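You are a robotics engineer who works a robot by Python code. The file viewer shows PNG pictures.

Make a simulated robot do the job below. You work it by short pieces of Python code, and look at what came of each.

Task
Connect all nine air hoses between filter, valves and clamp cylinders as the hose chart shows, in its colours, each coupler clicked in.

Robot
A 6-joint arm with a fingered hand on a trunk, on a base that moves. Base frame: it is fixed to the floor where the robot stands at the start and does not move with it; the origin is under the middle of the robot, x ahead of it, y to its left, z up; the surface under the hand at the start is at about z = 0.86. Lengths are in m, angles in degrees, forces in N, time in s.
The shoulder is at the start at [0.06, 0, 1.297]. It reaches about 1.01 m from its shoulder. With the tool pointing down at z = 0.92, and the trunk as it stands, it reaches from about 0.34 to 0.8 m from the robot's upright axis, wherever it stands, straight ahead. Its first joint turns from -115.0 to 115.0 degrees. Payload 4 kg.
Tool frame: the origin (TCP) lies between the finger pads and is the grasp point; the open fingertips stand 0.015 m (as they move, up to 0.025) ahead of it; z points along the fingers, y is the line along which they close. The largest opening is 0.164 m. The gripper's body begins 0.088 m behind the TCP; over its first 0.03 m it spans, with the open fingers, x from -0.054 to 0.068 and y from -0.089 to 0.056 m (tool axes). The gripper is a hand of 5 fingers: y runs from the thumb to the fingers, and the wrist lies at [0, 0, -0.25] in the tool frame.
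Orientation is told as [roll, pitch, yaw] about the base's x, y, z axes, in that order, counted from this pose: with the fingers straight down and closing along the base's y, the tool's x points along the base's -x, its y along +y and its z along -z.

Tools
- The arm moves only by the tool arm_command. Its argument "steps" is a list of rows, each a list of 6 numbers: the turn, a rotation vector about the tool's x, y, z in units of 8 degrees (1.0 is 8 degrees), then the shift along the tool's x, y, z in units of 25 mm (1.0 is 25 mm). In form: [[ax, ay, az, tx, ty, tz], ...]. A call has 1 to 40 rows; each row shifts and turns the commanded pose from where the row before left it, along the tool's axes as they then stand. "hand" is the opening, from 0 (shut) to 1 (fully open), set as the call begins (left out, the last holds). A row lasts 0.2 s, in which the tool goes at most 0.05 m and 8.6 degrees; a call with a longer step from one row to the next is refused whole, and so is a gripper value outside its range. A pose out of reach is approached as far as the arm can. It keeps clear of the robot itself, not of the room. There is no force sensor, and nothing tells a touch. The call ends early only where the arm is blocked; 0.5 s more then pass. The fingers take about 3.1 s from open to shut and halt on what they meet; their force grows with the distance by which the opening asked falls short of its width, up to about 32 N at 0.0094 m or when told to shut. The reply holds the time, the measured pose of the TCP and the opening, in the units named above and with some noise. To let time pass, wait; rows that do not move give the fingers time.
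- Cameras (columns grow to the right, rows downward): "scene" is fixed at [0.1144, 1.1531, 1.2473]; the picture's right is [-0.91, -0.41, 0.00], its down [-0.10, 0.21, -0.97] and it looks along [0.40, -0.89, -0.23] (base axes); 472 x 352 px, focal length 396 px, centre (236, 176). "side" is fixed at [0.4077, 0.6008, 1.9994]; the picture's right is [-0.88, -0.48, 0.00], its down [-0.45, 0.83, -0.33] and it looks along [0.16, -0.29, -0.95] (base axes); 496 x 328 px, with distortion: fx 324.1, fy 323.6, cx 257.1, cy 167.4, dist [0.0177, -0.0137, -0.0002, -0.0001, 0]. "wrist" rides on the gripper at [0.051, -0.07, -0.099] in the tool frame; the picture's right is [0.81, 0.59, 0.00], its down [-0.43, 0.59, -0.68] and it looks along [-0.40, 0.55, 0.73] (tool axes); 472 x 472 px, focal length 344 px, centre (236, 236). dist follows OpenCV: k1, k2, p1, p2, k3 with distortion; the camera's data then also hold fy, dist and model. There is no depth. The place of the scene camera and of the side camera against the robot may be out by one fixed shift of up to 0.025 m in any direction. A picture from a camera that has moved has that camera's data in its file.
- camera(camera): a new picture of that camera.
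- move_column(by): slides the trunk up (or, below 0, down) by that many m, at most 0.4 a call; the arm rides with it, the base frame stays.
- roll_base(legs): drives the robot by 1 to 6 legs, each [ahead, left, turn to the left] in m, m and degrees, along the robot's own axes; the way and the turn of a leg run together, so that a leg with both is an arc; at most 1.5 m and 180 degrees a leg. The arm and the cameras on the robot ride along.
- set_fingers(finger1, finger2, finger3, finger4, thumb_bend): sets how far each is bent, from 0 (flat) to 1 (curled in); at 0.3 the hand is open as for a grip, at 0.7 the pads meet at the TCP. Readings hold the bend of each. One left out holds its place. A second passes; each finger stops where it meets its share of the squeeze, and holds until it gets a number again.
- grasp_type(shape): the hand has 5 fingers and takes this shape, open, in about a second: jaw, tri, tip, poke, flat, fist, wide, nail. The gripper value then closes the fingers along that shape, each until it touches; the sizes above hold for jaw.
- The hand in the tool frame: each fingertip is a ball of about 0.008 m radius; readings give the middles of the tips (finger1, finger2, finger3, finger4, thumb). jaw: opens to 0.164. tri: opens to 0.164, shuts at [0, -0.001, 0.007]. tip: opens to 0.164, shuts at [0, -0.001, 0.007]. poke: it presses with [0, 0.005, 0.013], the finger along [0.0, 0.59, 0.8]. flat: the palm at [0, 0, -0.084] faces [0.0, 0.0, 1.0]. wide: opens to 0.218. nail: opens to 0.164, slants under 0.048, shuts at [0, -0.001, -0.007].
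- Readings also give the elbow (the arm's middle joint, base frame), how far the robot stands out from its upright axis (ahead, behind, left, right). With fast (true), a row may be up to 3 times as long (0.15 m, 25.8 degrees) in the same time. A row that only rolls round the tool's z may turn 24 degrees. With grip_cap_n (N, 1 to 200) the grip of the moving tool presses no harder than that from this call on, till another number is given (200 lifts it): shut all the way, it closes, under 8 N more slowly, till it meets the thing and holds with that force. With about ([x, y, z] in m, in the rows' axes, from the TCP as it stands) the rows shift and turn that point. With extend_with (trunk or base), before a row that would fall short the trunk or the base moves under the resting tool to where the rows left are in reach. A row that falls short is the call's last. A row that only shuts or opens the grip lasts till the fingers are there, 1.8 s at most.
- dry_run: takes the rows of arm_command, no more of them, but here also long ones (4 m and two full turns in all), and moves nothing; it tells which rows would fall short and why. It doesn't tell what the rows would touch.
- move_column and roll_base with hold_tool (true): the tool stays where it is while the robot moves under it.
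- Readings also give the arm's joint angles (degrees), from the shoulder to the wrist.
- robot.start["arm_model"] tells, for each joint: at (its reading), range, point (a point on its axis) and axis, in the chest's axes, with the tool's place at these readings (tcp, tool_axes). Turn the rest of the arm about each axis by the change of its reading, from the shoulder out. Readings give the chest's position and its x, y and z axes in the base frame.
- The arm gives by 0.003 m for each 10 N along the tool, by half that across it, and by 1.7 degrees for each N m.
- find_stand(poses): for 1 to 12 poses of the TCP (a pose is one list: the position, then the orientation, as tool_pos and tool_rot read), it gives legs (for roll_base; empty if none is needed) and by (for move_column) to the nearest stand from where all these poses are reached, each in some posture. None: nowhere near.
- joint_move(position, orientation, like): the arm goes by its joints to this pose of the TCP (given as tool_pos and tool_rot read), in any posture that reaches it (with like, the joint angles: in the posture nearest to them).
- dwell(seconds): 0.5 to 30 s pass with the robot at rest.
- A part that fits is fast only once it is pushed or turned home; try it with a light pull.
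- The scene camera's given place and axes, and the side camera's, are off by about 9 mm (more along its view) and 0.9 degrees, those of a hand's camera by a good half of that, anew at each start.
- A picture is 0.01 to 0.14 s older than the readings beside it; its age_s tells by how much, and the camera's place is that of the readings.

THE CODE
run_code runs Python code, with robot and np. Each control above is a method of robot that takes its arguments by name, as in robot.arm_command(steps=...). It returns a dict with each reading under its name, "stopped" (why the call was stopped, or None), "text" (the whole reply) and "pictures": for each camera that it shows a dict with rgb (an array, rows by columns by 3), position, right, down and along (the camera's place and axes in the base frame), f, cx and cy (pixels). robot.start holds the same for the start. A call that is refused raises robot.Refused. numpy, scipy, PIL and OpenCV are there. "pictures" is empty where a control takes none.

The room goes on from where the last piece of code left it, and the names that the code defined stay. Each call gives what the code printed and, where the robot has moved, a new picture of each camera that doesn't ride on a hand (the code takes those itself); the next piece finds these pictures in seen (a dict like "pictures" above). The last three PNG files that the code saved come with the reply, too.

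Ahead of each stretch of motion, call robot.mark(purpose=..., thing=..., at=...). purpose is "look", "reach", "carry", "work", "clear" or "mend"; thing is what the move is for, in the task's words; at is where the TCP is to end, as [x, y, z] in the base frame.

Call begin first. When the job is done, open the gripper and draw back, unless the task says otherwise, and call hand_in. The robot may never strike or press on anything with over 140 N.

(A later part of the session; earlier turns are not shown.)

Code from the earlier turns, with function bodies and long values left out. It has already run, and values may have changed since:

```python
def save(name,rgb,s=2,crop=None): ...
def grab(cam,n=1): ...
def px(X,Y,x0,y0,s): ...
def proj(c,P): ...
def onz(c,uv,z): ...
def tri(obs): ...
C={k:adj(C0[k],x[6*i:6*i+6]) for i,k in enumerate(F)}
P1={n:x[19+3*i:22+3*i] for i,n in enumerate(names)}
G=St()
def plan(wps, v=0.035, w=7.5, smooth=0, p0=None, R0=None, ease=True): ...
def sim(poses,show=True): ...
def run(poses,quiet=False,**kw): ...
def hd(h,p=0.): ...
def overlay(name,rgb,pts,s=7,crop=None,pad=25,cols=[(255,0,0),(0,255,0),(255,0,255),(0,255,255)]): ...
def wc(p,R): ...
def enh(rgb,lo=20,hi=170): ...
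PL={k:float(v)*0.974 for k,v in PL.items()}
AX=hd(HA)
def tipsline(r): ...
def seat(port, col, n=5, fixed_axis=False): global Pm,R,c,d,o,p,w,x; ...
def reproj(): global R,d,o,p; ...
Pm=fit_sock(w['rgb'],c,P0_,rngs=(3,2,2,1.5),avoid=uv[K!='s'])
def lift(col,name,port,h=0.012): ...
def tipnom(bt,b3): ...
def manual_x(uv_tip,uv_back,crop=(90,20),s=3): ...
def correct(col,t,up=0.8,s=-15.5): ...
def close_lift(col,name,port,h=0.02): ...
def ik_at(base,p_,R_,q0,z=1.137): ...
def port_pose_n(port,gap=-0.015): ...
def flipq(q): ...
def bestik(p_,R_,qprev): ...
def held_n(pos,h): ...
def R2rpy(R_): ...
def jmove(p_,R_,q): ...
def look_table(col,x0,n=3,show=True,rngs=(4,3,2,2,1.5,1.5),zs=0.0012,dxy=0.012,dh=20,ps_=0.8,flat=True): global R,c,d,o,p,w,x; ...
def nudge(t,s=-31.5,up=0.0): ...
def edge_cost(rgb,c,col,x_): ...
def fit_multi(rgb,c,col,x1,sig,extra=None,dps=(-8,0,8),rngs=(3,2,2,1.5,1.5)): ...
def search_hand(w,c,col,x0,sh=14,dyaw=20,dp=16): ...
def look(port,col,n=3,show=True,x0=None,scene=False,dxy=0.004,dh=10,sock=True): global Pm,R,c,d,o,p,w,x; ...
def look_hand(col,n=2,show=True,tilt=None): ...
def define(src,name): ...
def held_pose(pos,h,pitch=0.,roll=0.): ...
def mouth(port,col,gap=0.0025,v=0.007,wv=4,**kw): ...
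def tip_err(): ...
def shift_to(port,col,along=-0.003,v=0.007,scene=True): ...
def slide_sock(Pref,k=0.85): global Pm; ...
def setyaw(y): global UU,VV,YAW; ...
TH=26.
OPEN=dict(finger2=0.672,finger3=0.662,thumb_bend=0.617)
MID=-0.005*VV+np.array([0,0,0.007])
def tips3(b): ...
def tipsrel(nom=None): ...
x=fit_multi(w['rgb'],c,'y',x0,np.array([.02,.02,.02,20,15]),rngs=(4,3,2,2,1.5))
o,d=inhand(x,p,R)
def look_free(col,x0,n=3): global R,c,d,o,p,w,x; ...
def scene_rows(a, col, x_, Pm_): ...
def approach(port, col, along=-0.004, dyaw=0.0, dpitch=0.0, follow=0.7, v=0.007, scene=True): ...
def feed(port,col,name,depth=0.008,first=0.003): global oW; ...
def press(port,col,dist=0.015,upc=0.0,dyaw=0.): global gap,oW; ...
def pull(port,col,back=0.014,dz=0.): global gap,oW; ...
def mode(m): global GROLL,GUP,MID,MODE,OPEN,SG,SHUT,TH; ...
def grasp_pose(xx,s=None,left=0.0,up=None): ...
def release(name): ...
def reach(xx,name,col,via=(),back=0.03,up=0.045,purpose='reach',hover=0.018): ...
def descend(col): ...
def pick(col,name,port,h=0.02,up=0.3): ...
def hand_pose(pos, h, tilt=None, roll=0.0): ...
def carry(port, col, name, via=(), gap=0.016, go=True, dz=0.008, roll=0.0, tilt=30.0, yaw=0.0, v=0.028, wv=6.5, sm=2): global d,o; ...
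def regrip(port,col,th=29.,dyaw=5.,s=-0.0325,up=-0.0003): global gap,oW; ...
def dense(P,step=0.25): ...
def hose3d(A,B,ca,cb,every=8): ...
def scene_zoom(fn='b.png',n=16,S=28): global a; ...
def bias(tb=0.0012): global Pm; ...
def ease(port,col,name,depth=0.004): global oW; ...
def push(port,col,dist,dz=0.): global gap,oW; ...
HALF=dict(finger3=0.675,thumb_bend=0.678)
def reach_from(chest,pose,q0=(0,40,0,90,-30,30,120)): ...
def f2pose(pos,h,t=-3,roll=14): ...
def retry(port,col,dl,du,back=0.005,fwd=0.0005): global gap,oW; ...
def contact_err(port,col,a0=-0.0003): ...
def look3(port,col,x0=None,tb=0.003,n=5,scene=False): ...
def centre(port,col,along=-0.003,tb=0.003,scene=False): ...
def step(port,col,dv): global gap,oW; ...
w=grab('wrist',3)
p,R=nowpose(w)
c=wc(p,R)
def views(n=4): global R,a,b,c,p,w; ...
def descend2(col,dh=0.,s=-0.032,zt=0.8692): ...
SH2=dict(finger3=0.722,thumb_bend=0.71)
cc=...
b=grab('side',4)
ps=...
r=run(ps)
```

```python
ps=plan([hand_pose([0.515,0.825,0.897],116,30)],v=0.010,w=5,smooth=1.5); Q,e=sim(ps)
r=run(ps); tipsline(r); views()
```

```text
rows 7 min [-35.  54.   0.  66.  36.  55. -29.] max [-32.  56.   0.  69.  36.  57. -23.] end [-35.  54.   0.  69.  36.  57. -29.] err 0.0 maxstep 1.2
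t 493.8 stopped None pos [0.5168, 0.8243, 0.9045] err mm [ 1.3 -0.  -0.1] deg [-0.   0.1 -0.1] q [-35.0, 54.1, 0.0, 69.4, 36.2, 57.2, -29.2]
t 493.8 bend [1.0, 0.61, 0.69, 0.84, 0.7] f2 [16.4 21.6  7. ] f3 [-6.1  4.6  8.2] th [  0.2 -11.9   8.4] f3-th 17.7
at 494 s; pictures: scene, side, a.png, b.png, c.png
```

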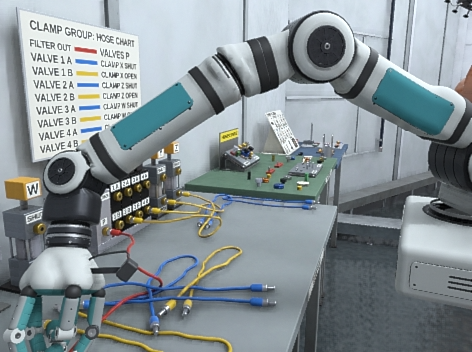

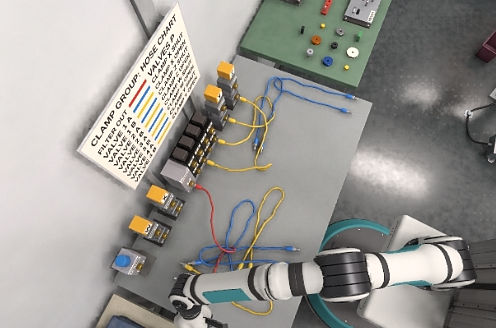

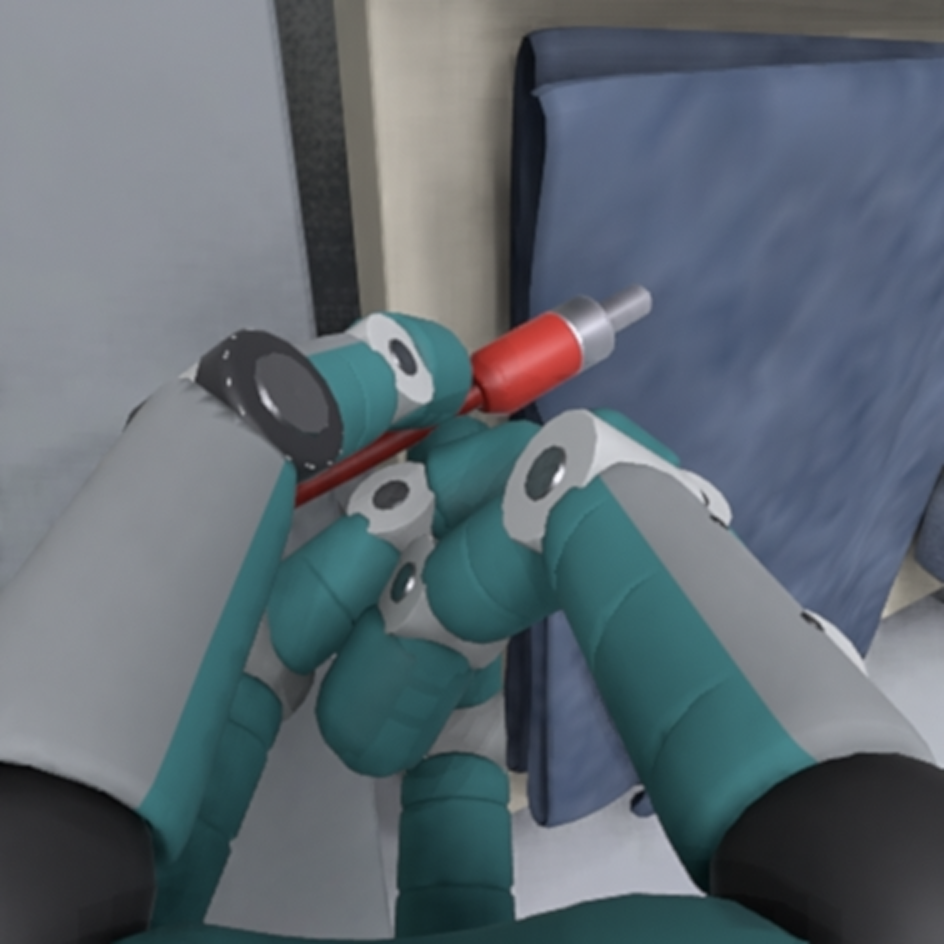

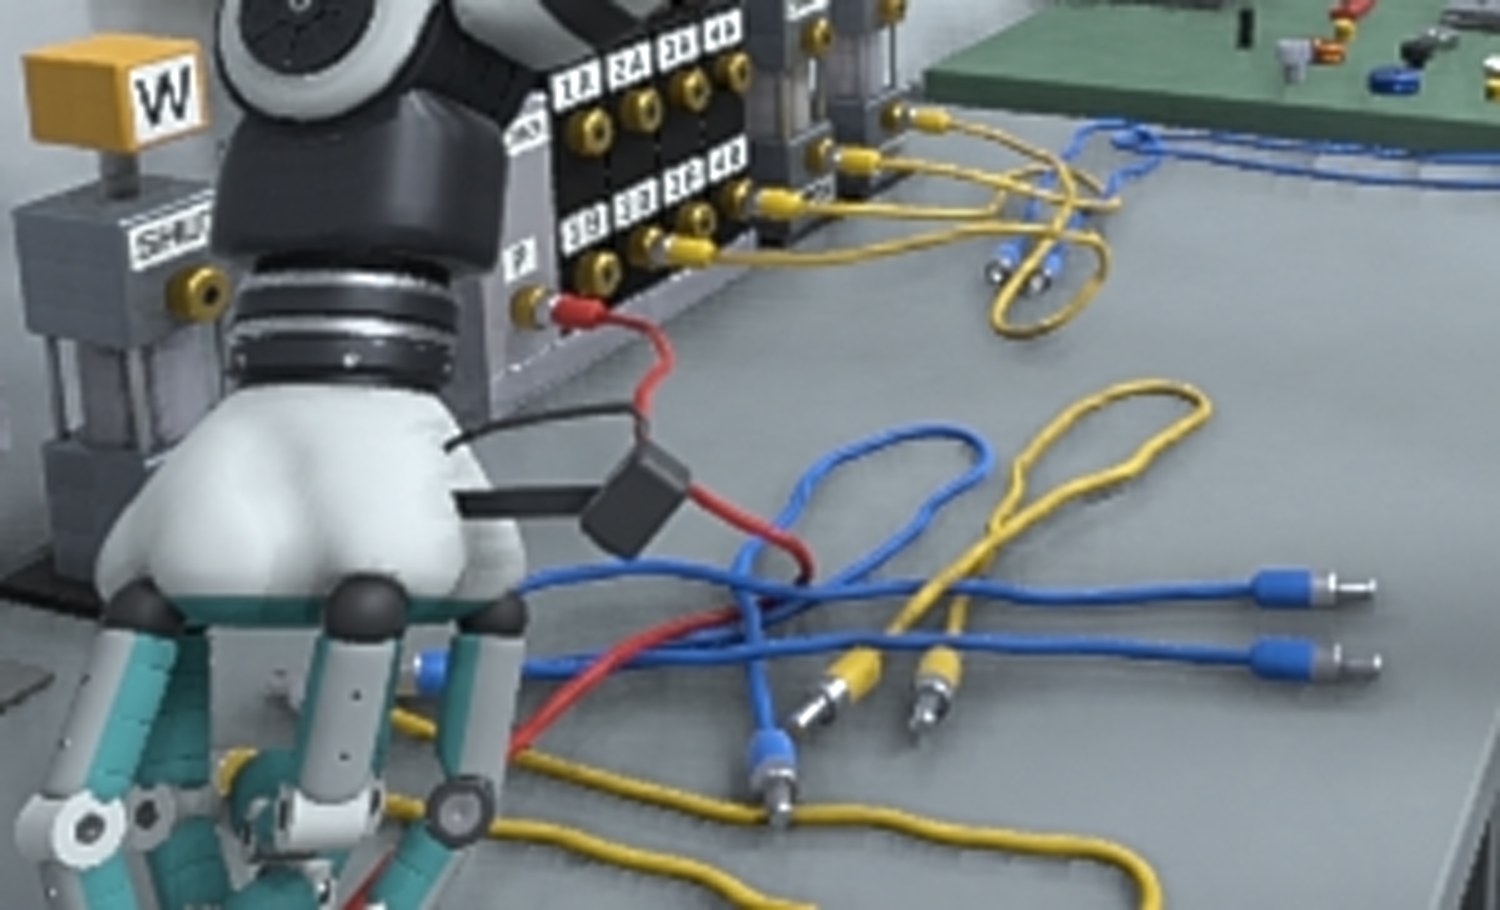

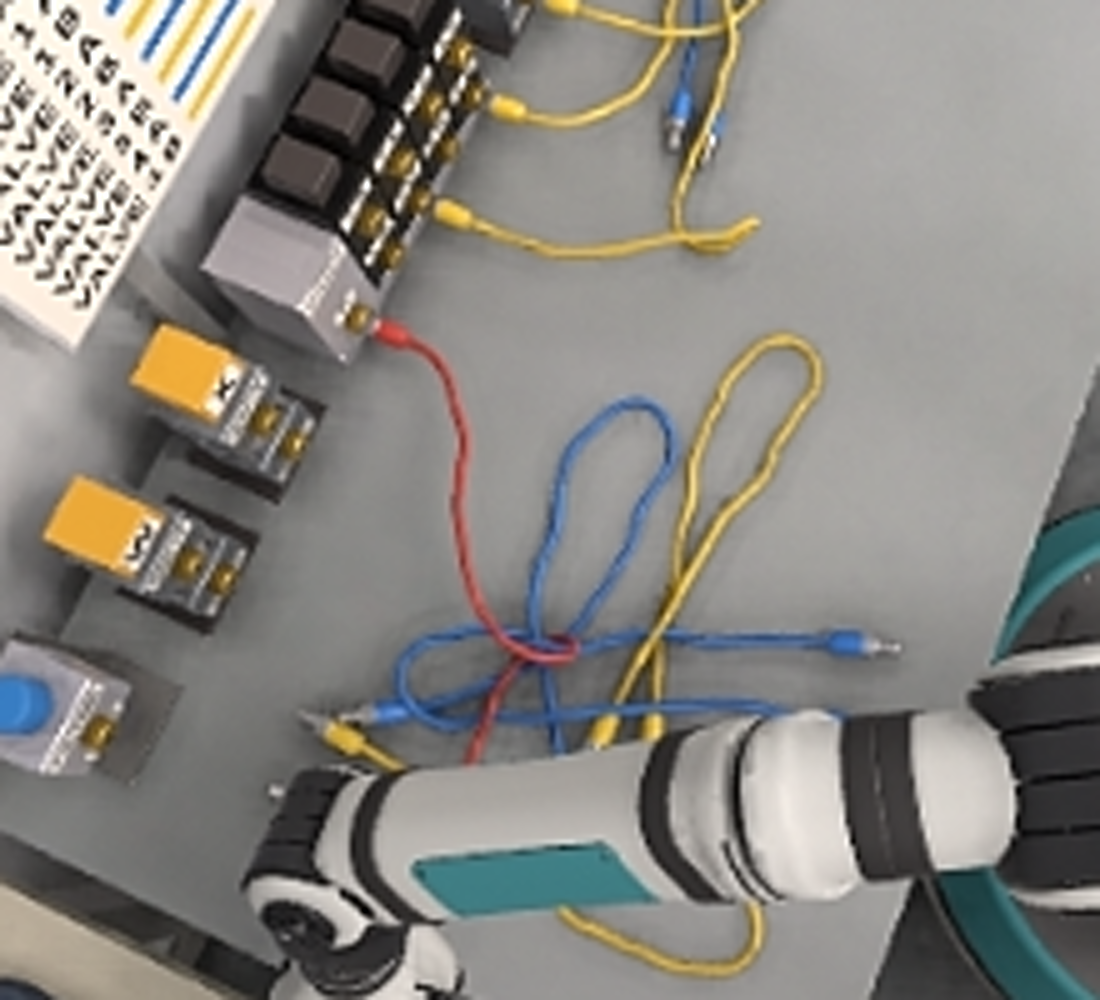

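```python
views()
```

```text
at 494 s; pictures: a.png, b.png, c.png
```

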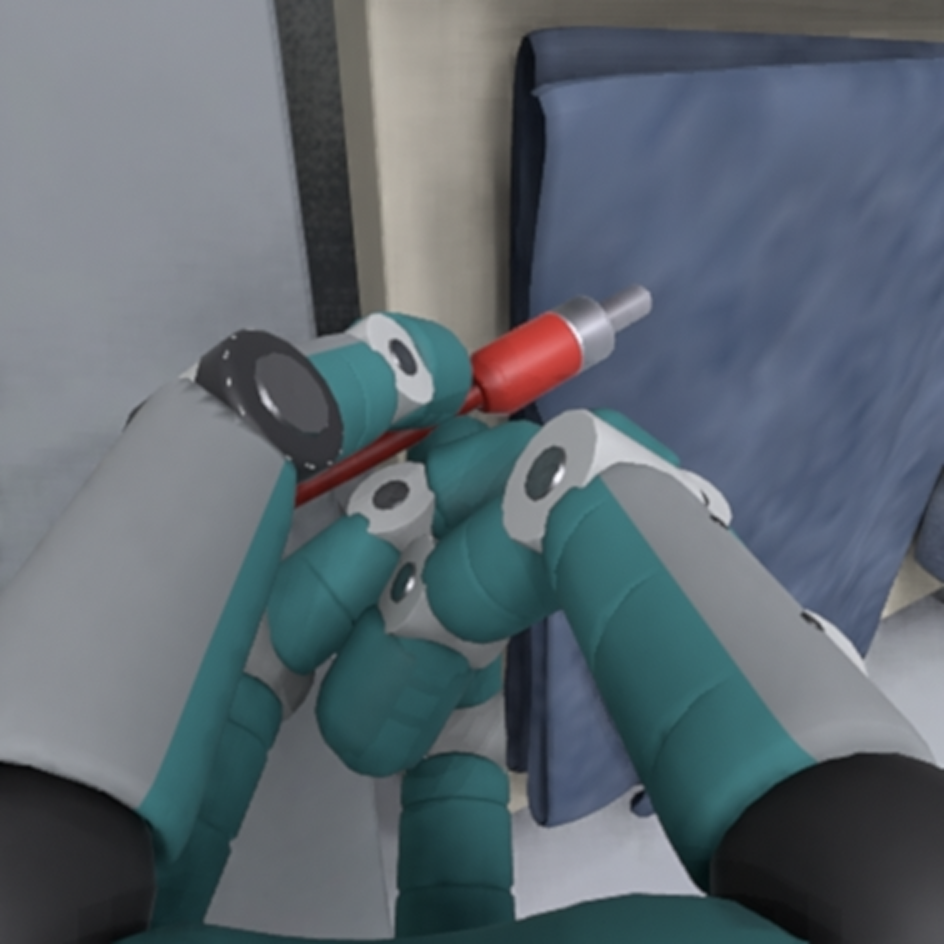

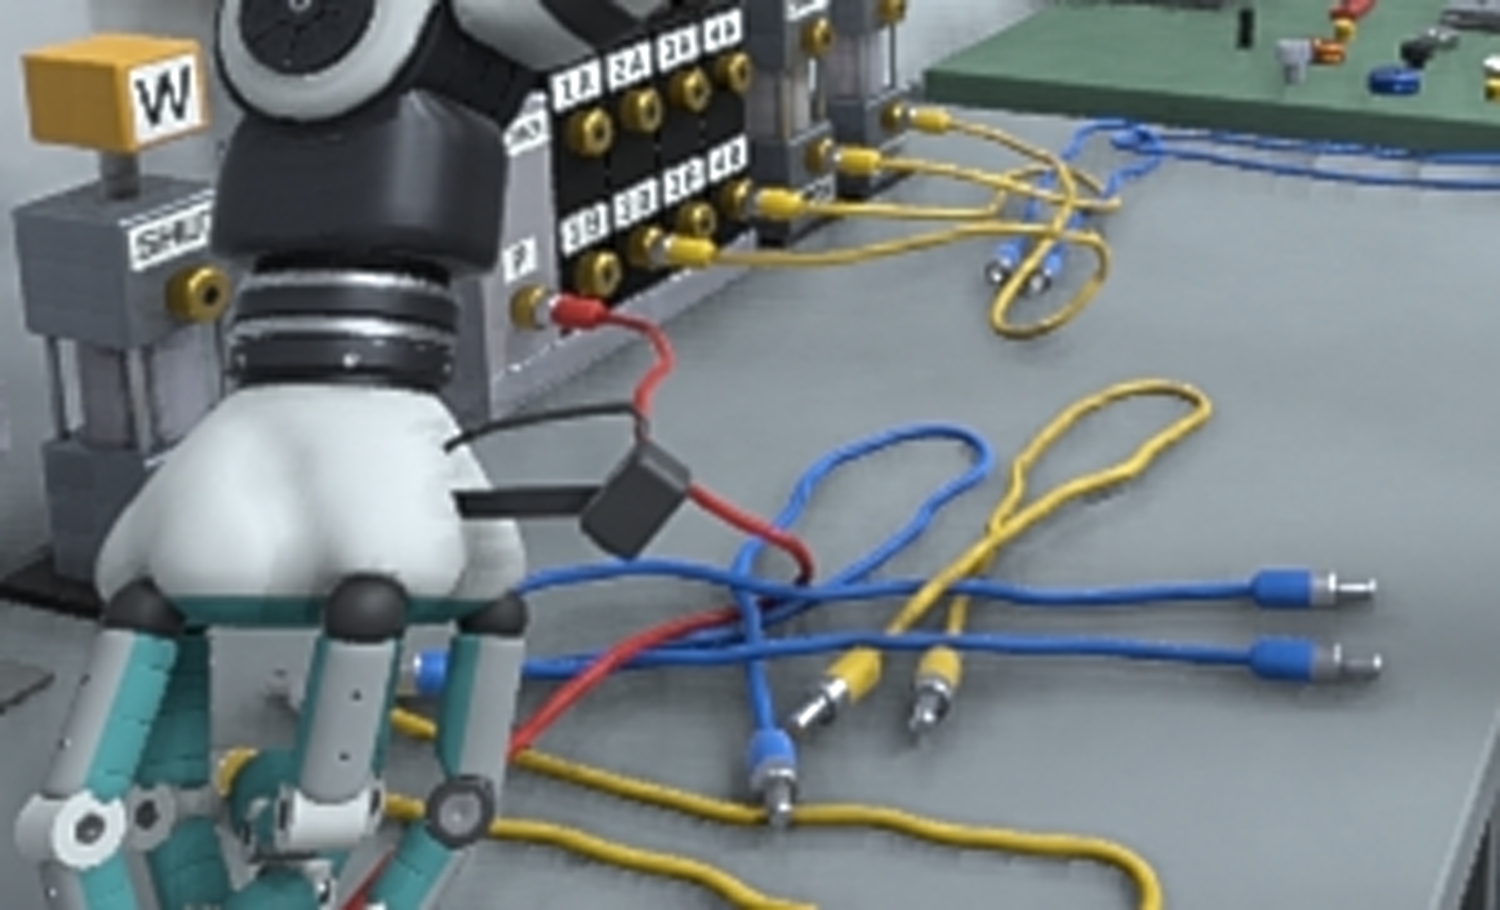

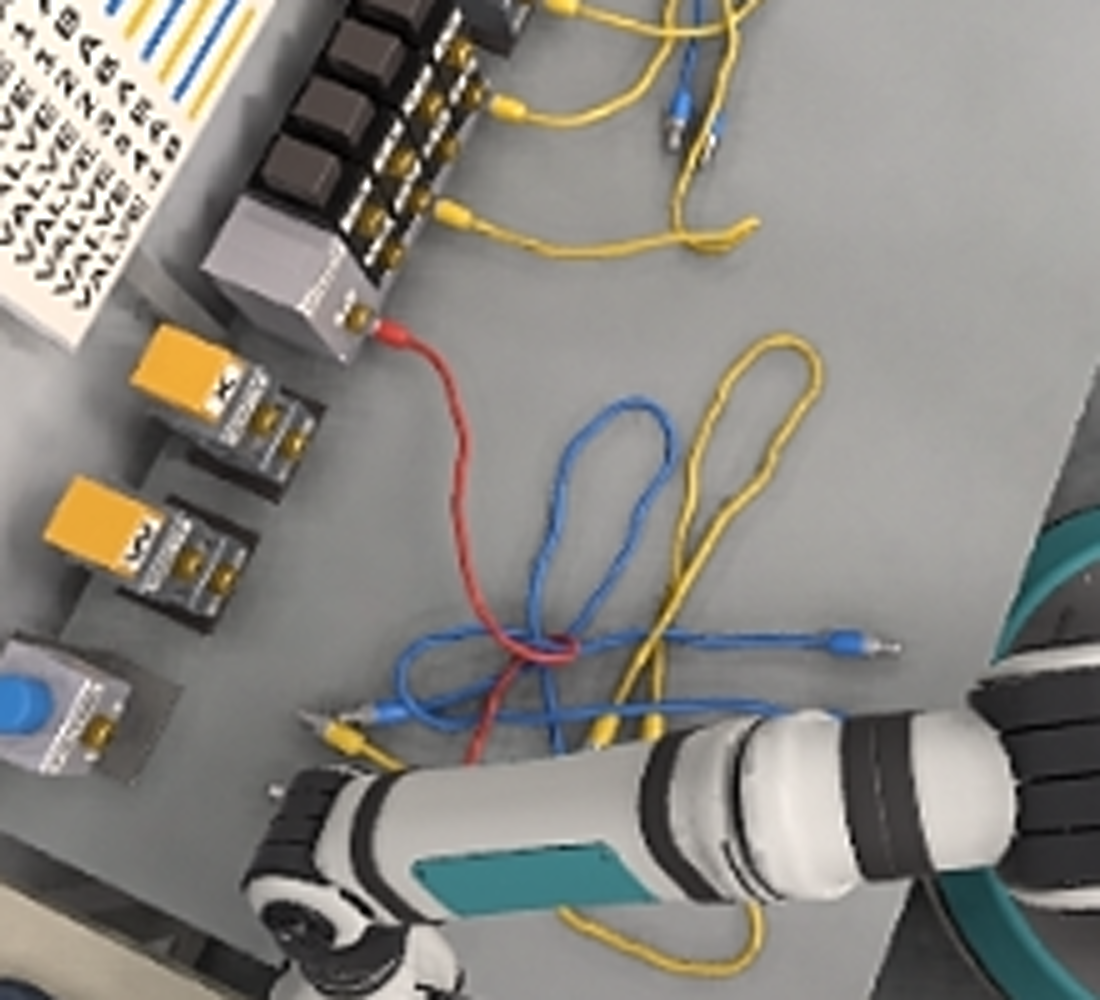

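```python
print(G.p,G.last['joint angles'])
ps=carry('F','r','red hose coupler to FILTER OUT',via=[([0.56,0.80,0.915],90,30),([0.62,0.765,0.96],45,29)],yaw=12,tilt=29,go=False,v=0.022)
print(len(ps))
print(PL, SH2, HALF, OPEN, TH, MID)
```

```text
[0.51549301 0.82433139 0.90461117] [-35.0, 54.1, 0.0, 69.4, 36.2, 57.2, -29.2]
rows 24 min [-39.  41.   0.  64. -28.  28. -28.] max [-33.  54.   0.  83.  38.  56. 132.] end [-38.  49.   0.  64. -27.  48. 132.] err 0.0 maxstep 12.2
[[  0.518   0.823   0.906 114.452]
 [  0.547   0.807   0.917  97.927]
 [  0.574   0.791   0.933  79.433]
 [  0.599   0.777   0.952  60.86 ]
 [  0.621   0.763   0.969  42.34 ]
 [  0.637   0.75    0.981  23.756]
 [  0.652   0.738   0.993   5.168]
 [  0.671   0.731   0.996  -6.5  ]]
24
{'rs': 0.007305, 'rc': 0.007345552427323551, 'rn': 0.0038068837461466332, 's_rear': -0.023124911272334275, 'r_rear': 0.00489588500341781, 's_ch': -0.018970798189509343, 's_col': 0.009061062655040877, 's_tip': 0.02393229854170372} {'finger3': 0.722, 'thumb_bend': 0.71} {'finger3': 0.675, 'thumb_bend': 0.678} {'finger2': 0.61, 'finger3': 0.662, 'thumb_bend': 0.667} 28.0 [-0.0029 -0.0011  0.007 ]
at 494 s; pictures: none, as the robot has not moved
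```

```python
ps=carry('F','r','red hose coupler to FILTER OUT',via=[([0.56,0.80,0.915],90,30),([0.62,0.765,0.96],45,29)],yaw=12,tilt=29,go=True,v=0.022)
bias(0.003)
b=grab('side',4); save('c.png',b['rgb'],5,(120,120,340,320)); save('b.png',w['rgb'],2)
```

```text
rows 24 min [-39.  41.   0.  64. -28.  28. -28.] max [-33.  54.   0.  83.  38.  56. 132.] end [-38.  49.   0.  64. -27.  48. 132.] err 0.0 maxstep 12.2
[[  0.518   0.823   0.906 114.452]
 [  0.547   0.807   0.917  97.927]
 [  0.574   0.791   0.933  79.433]
 [  0.599   0.777   0.952  60.86 ]
 [  0.621   0.763   0.969  42.34 ]
 [  0.637   0.75    0.981  23.756]
 [  0.652   0.738   0.993   5.168]
 [  0.671   0.731   0.996  -6.5  ]]
t 499.0 stopped None pos [0.6804, 0.7327, 0.9904] err mm [ 1.1  0.7 -2. ] deg [-0.2  0.  -0.2] q [-38.0, 49.2, 0.0, 64.4, -27.2, 48.2, 131.8]
t 499.0 bend [1.0, 0.61, 0.69, 0.84, 0.7] f2 [16.4 21.6  7. ] f3 [-6.   6.6  7.6] th [  0.2 -11.9   8.4] f3-th 19.5
costs [(43.6, np.float64(-0.4)), (43.6, np.float64(-0.4)), (43.6, np.float64(-0.4)), (43.6, np.float64(-0.4)), (43.6, np.float64(-0.4))] fit [0.7145 0.7337 0.978 ] [ 3.3 -0.4] {'s': (28, 0.17), 'f': (15, 0.03), 'h': (4, -0.17), 'c': (13, -0.24), 'n': (20, -0.61), 'e': (10, -0.19), 't': (7, 0.24)} sd [0.17 0.23 0.32 0.27 0.35]
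inhand [22.8  2.6 27.5] tilt 29.5 yaw 10.0
f2 s -13.6 left -18.0 up 17.7 (25.3); f3 s -34.3 left -6.9 up 4.4 (8.2); th s -30.4 left 12.2 up 3.8 (12.8); 
sock [0.7505 0.7372 0.9838] d [ 1.  -0.8 -1. ] {'o': (12, -0.07), 'r': (14, 0.29), 'd': (24, 0.15)} sd [0.17 0.14 0.2 ]
  vs map [ 0.8 -1.6 -1. ]
tip-sock along,left,up mm [-12.3  -1.   -6. ] yaw -2.2 pitch -0.4
entry err [-12.3  -0.9  -6. ]
biased err [-10.8  -2.5  -8. ]
at 499 s; pictures: scene, side, a.png, c.png, b.png
```

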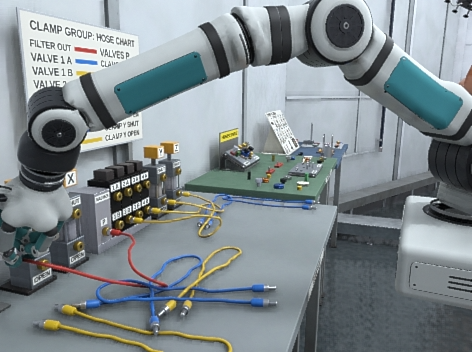

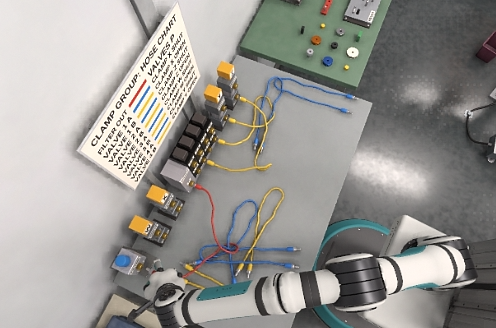

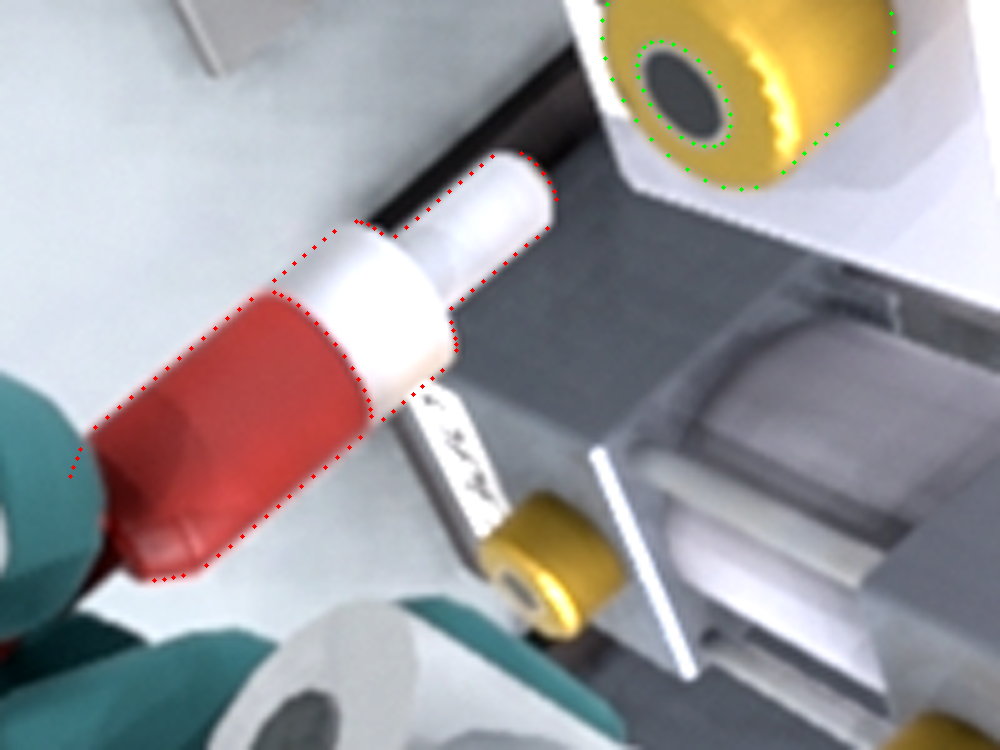

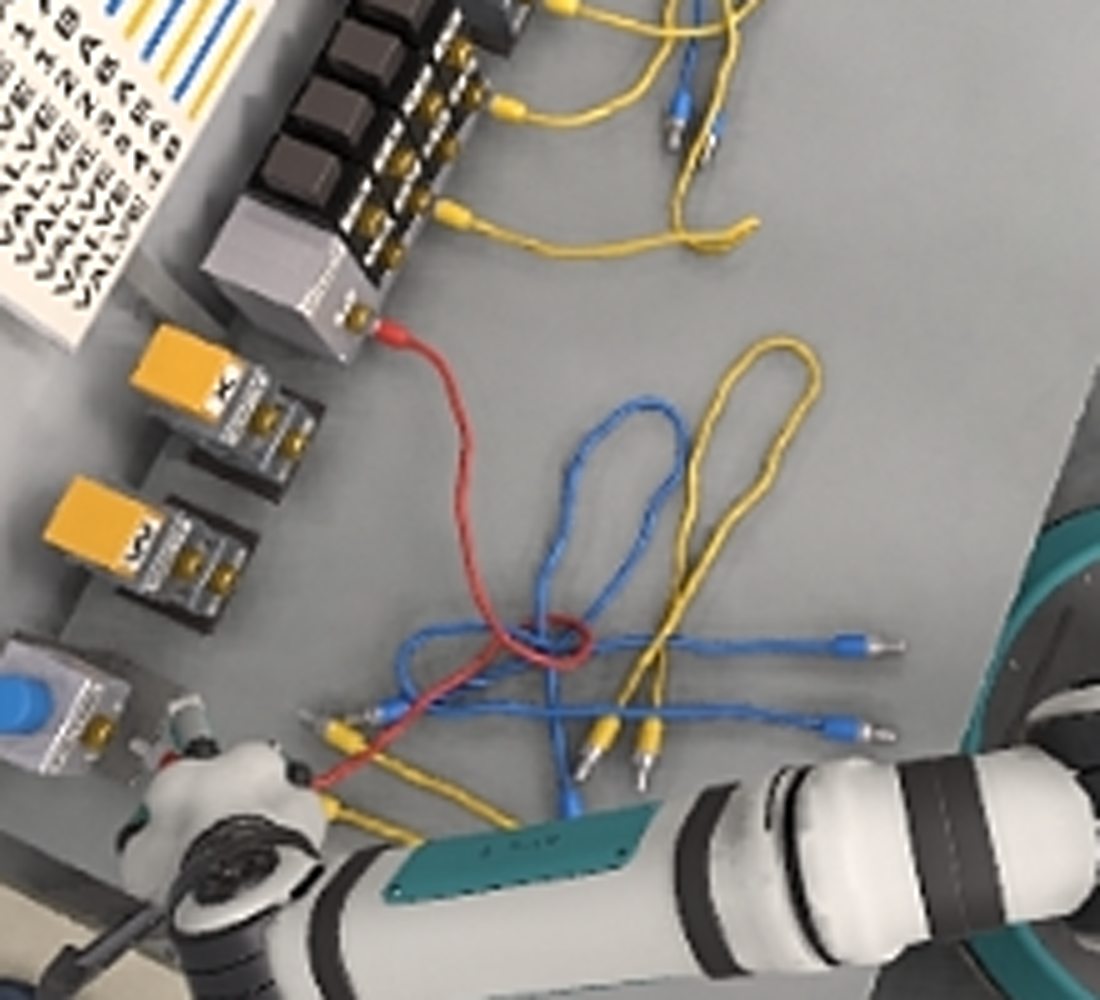

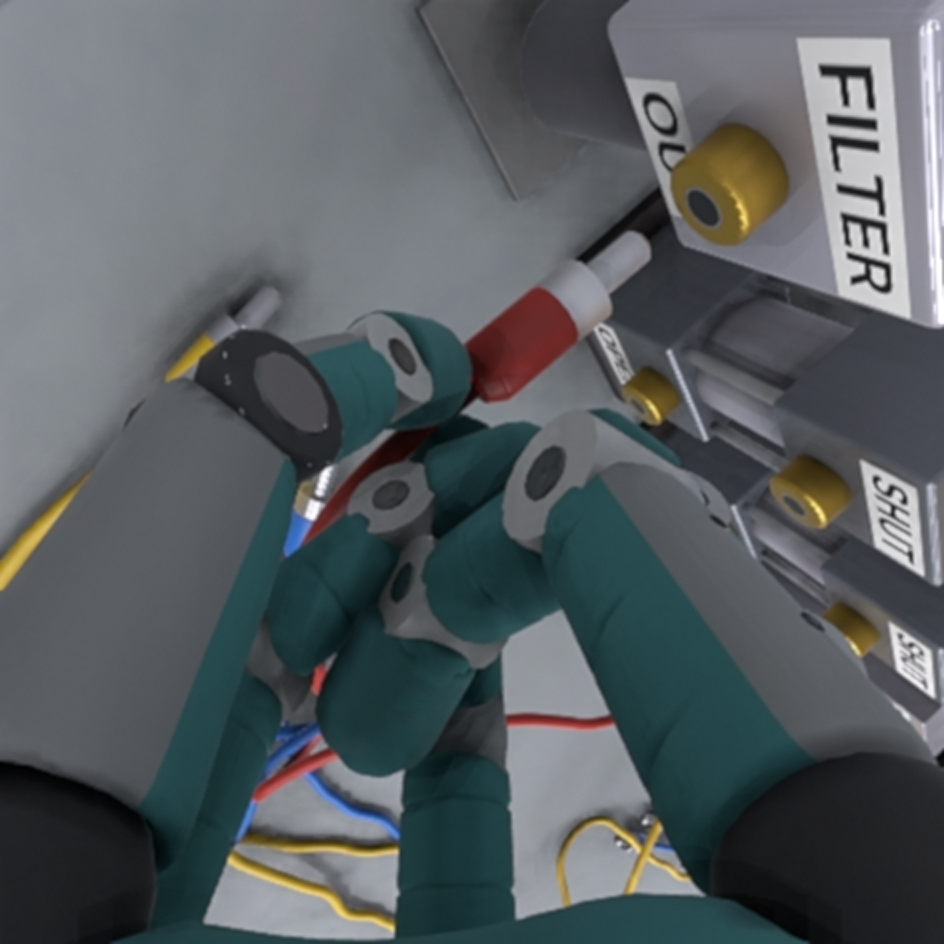

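```python
bias(-0.0015)
approach('F','r',along=-0.004,dyaw=2.5,dpitch=0.5,follow=0.7)
bias(0.0015)
b=grab('side',16); u=proj(C['side'],Pm)[0]; print(u)
x0_,y0_=int(u[0])-12,int(u[1])-12
overlay('c.png',b['rgb'],[proj(C['side'],np.array([Pm,Pm+AX*0.01,x[:3]+PL['s_tip']*hd(*x[3:]),x[:3]+PL['s_col']*hd(*x[3:]),x[:3]]))],s=30,crop=(x0_,y0_,x0_+30,y0_+28))
```

```text
biased err [-11.6  -1.7  -7. ]
rows 3 min [-38.  49.   0.  64. -27.  47. 128.] max [-37.  49.   0.  65. -26.  48. 131.] end [-37.  49.   0.  64. -26.  47. 128.] err 0.0 maxstep 1.8
t 500.2 stopped None pos [0.6885, 0.7344, 0.9982] err mm [ 1.8  1.7 -0.9] deg [-0.   0.1 -0.1] q [-37.4, 49.1, 0.0, 63.6, -26.2, 47.4, 128.2]
t 500.2 bend [1.0, 0.61, 0.69, 0.84, 0.7] f2 [16.4 21.6  7. ] f3 [-6.   6.6  7.6] th [  0.2 -11.9   8.4] f3-th 19.5
costs [(46.2, np.float64(0.7)), (46.2, np.float64(0.7)), (46.2, np.float64(0.7)), (46.2, np.float64(0.7)), (72.3, np.float64(-5.4))] fit [0.7219 0.7377 0.9862] [6.6 0.7] {'s': (28, 0.12), 'f': (15, 0.15), 'h': (4, 0.06), 'c': (14, -0.44), 'n': (19, -0.37), 'e': (10, -0.53), 't': (7, 0.3)} sd [0.17 0.21 0.31 0.28 0.36]
inhand [23.3  2.  26.6] tilt 28.7 yaw 10.7
f2 s -13.6 left -18.6 up 16.9 (25.1); f3 s -34.3 left -7.2 up 3.9 (8.2); th s -30.1 left 11.9 up 3.3 (12.4); 
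sock [0.7508 0.7382 0.9838] d [ 1.1 -0.6 -1. ] {'o': (12, -0.13), 'r': (9, 0.25), 'd': (18, -0.03)} sd [0.2  0.16 0.25]
  vs map [ 1.1 -0.6 -1. ]
tip-sock along,left,up mm [-4.9  2.7  2.7] yaw 1.1 pitch 0.7
entry err [-4.4  2.1  2. ]
biased err [-3.7  1.4  0.9]
[140.14250362 268.63843562]
c.png crop (128, 256, 158, 284) s 30
at 500 s; pictures: scene, side, a.png, c.png
```

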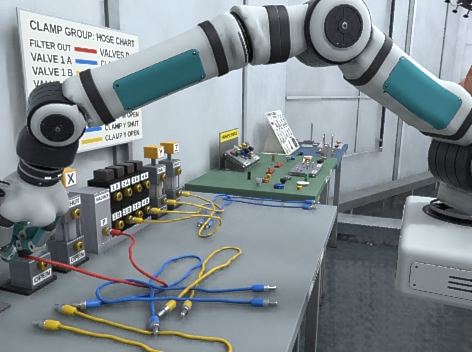

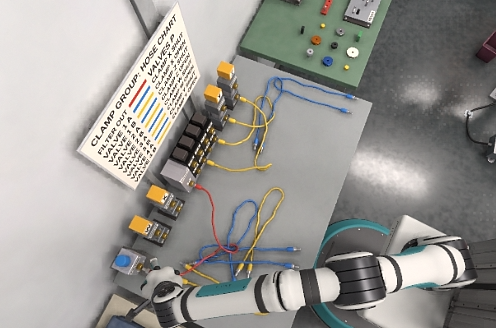

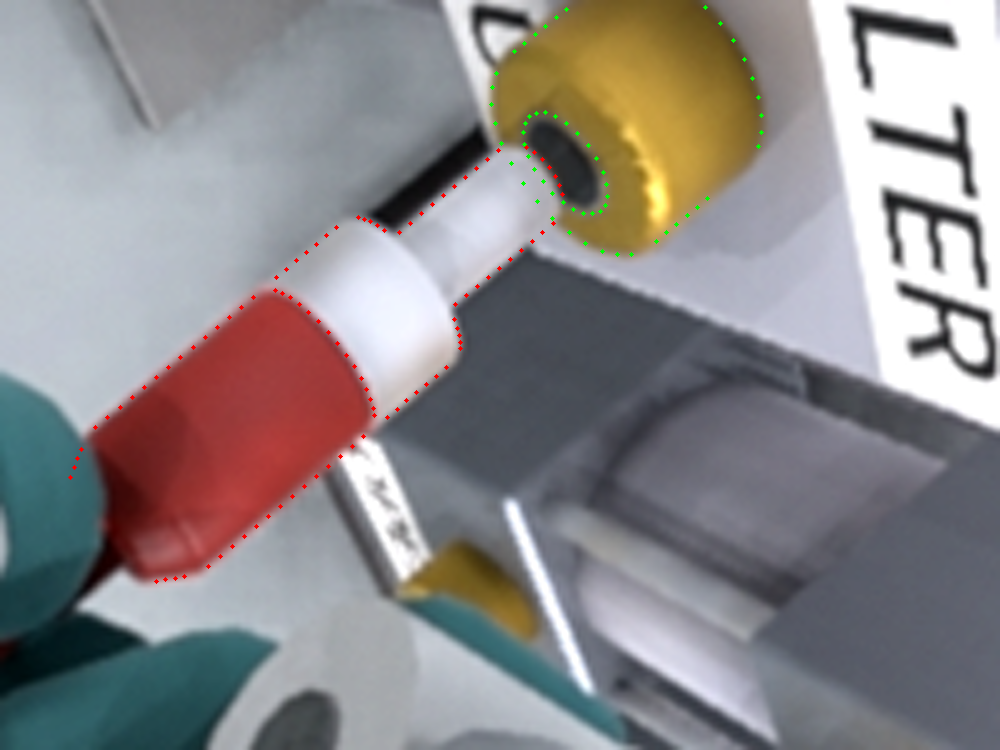

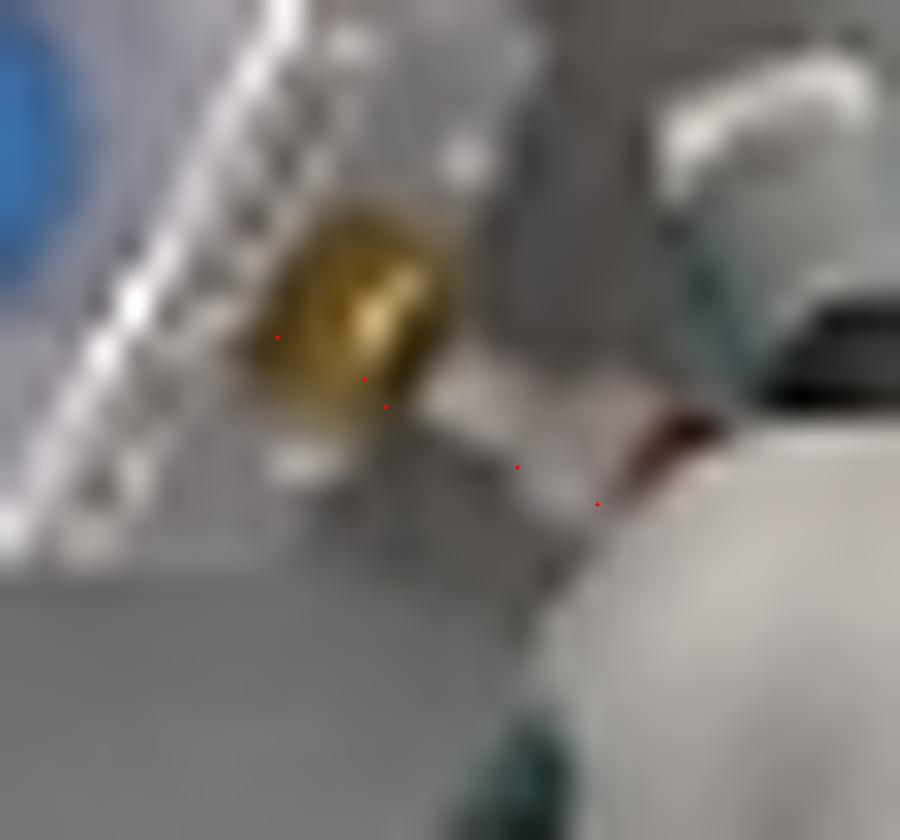

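```python
bias(0.0005)
gap,im=ease('F','r','red hose coupler into FILTER OUT',0.0045)
u=proj(c,Pm)[0].astype(int); save('b.png',enh(w['rgb'],5,230),12,(u[0]-45,u[1]-25,u[0]+30,u[1]+45))
```

```text
biased err [-3.5  1.1  0.6]
t 501.3 stopped None pos [0.6956, 0.732, 0.9984] err mm [ 0.8 -0.4 -0.1] deg [-0.   0.1 -0.1] q [-37.0, 50.2, 0.0, 61.9, -25.8, 47.9, 127.3]
t 501.3 bend [1.0, 0.61, 0.69, 0.84, 0.7] f2 [16.4 21.6  7. ] f3 [-6.   6.6  7.6] th [  0.2 -11.9   8.4] f3-th 19.5
SEAT F collar gap 13.0 mm yaw 1.1 pitch 0.1 sock in tool [41.3  4.6 38.9] plug in tool [22.8  2.1 27.1] n 61
f2 s -13.5 left -18.3 up 17.4 (25.3); f3 s -34.1 left -7.0 up 4.2 (8.1); th s -30.0 left 12.1 up 3.6 (12.6);
at 501 s; pictures: scene, side, a.png, b.png
```

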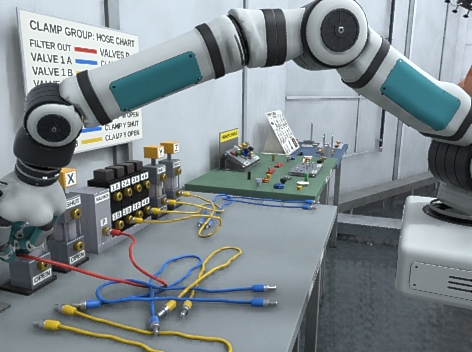

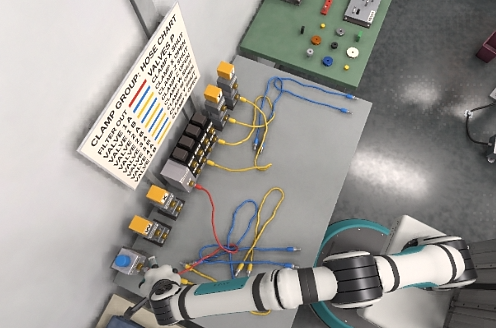

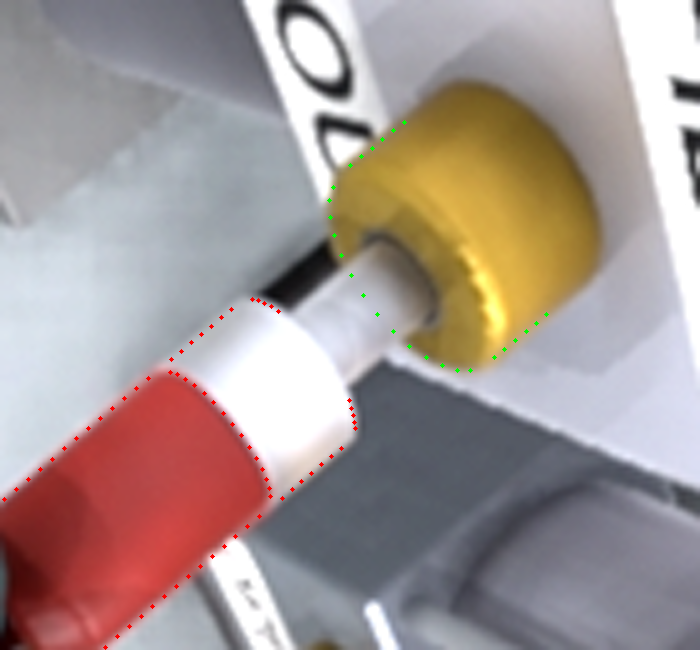

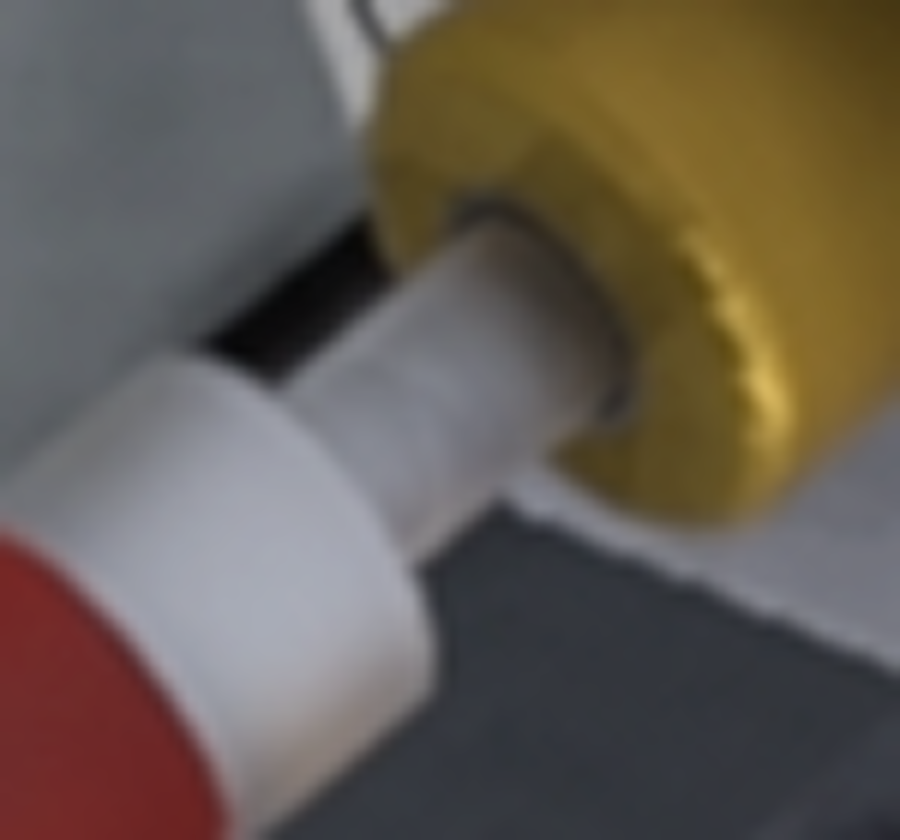

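```python
im=push('F','r',0.0085)
```

```text
t 502.5 stopped None pos [0.7026, 0.7346, 0.9967] err mm [-0.6  1.4 -1.8] deg [-0.2  0.4 -0.3] q [-36.6, 51.7, 0.0, 59.2, -25.1, 49.0, 126.1]
t 502.5 bend [1.0, 0.61, 0.69, 0.84, 0.7] f2 [16.4 21.6  7. ] f3 [-6.   6.6  7.6] th [  0.2 -11.9   8.4] f3-th 19.5
SEAT F collar gap 6.7 mm yaw 1.3 pitch -0.0 sock in tool [34.9  3.4 34.4] plug in tool [21.8  1.9 25.9] n 60
f2 s -12.1 left -18.4 up 17.0 (25.0); f3 s -32.6 left -7.0 up 3.8 (7.9); th s -28.4 left 12.1 up 3.2 (12.5);
at 503 s; pictures: scene, side, a.png
```

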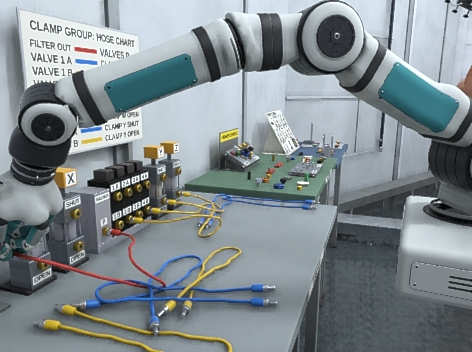

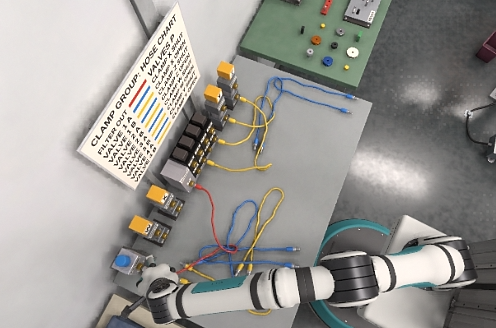

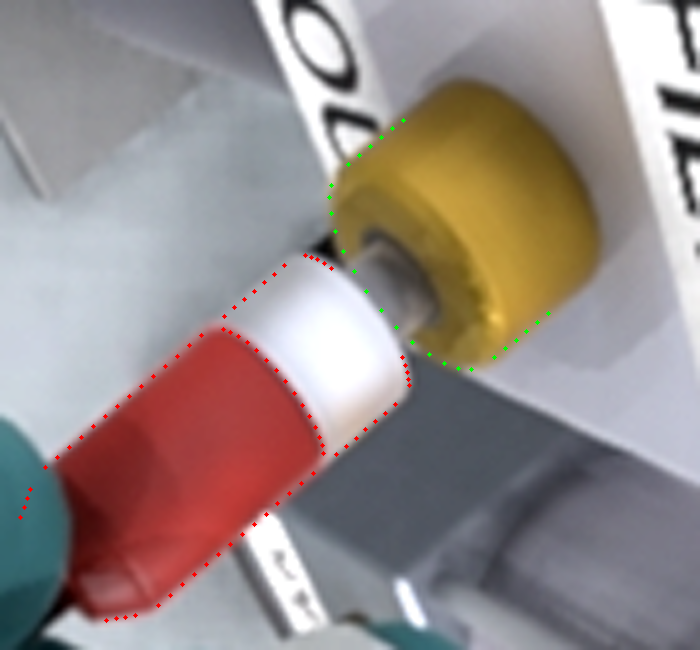

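```python
r=robot.set_fingers(**HALF); G.last=r; tipsline(r)
oW=(p+R@o,R@d); reproj(); gap,im=seat('F','r')
```

```text
t 505.6 bend [1.0, 0.61, 0.67, 0.84, 0.69] f2 [16.4 21.6  7. ] f3 [-7.4 11.3  6.4] th [ -0.4 -12.8   4.8] f3-th 25.1
SEAT F collar gap 6.6 mm yaw 1.6 pitch 3.0 sock in tool [32.9  3.3 34.4] plug in tool [19.2  1.8 27. ] n 59
f2 s -9.5 left -18.2 up 19.5 (26.7); f3 s -32.0 left -11.2 up 8.5 (14.1); th s -28.5 left 13.7 up 9.6 (16.7);
at 506 s; pictures: scene, side, a.png
```

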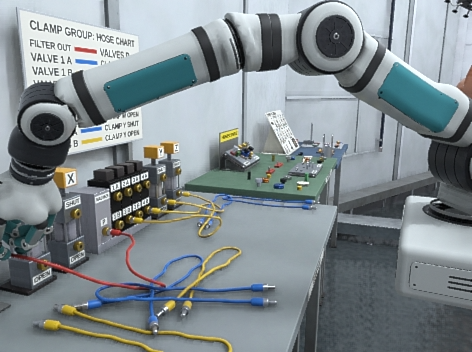

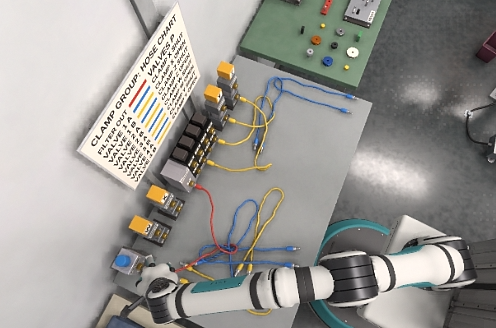

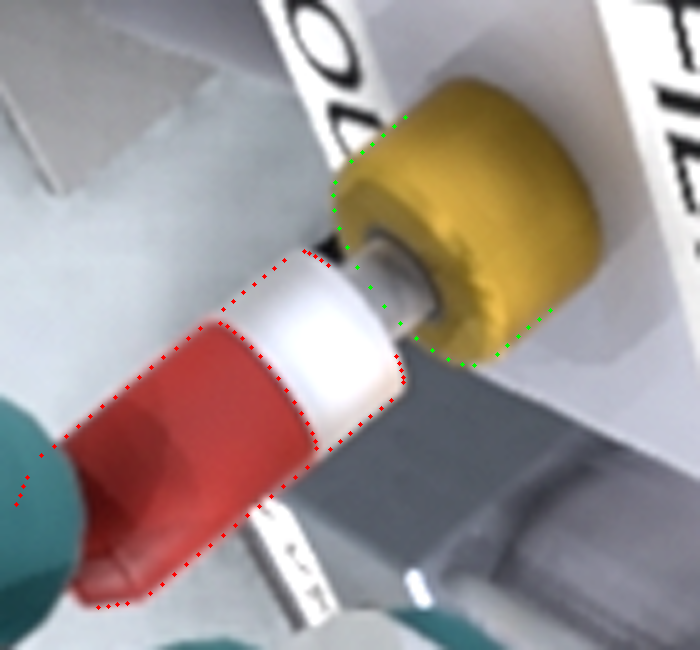

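```python
im=regrip('F','r',th=29,dyaw=1,up=-0.0006)
save('b.png',w['rgb'],3,(130,60,400,300))
```

```text
t 506.5 stopped None pos [0.7008, 0.7317, 0.9906] err mm [0.7 0.2 0.2] deg [-0.2 -0.2 -0.5] q [-35.2, 49.2, 0.0, 64.7, -21.1, 42.0, 113.8]
SEAT F collar gap 7.1 mm yaw 1.4 pitch 2.3 sock in tool [38.2 12.2 29.1] plug in tool [25.   7.6 21. ] n 62
f2 s -10.0 left -15.9 up 10.7 (19.1); f3 s -33.2 left -13.1 up -0.5 (13.2); th s -32.4 left 11.0 up -0.4 (11.0); 
t 507.3 bend [1.0, 0.61, 0.68, 0.84, 0.7] f2 [16.4 21.6  7. ] f3 [-6.6  8.9  8. ] th [  0.  -10.5   6.3] f3-th 20.6
SEAT F collar gap 7.4 mm yaw 1.5 pitch 2.1 sock in tool [38.2 13.3 29.8] plug in tool [24.9  8.4 21.5] n 61
f2 s -10.2 left -15.1 up 11.2 (18.8); f3 s -32.7 left -10.0 up -1.4 (10.1); th s -33.2 left 10.5 up 0.2 (10.5);
at 507 s; pictures: scene, side, a.png, b.png
```

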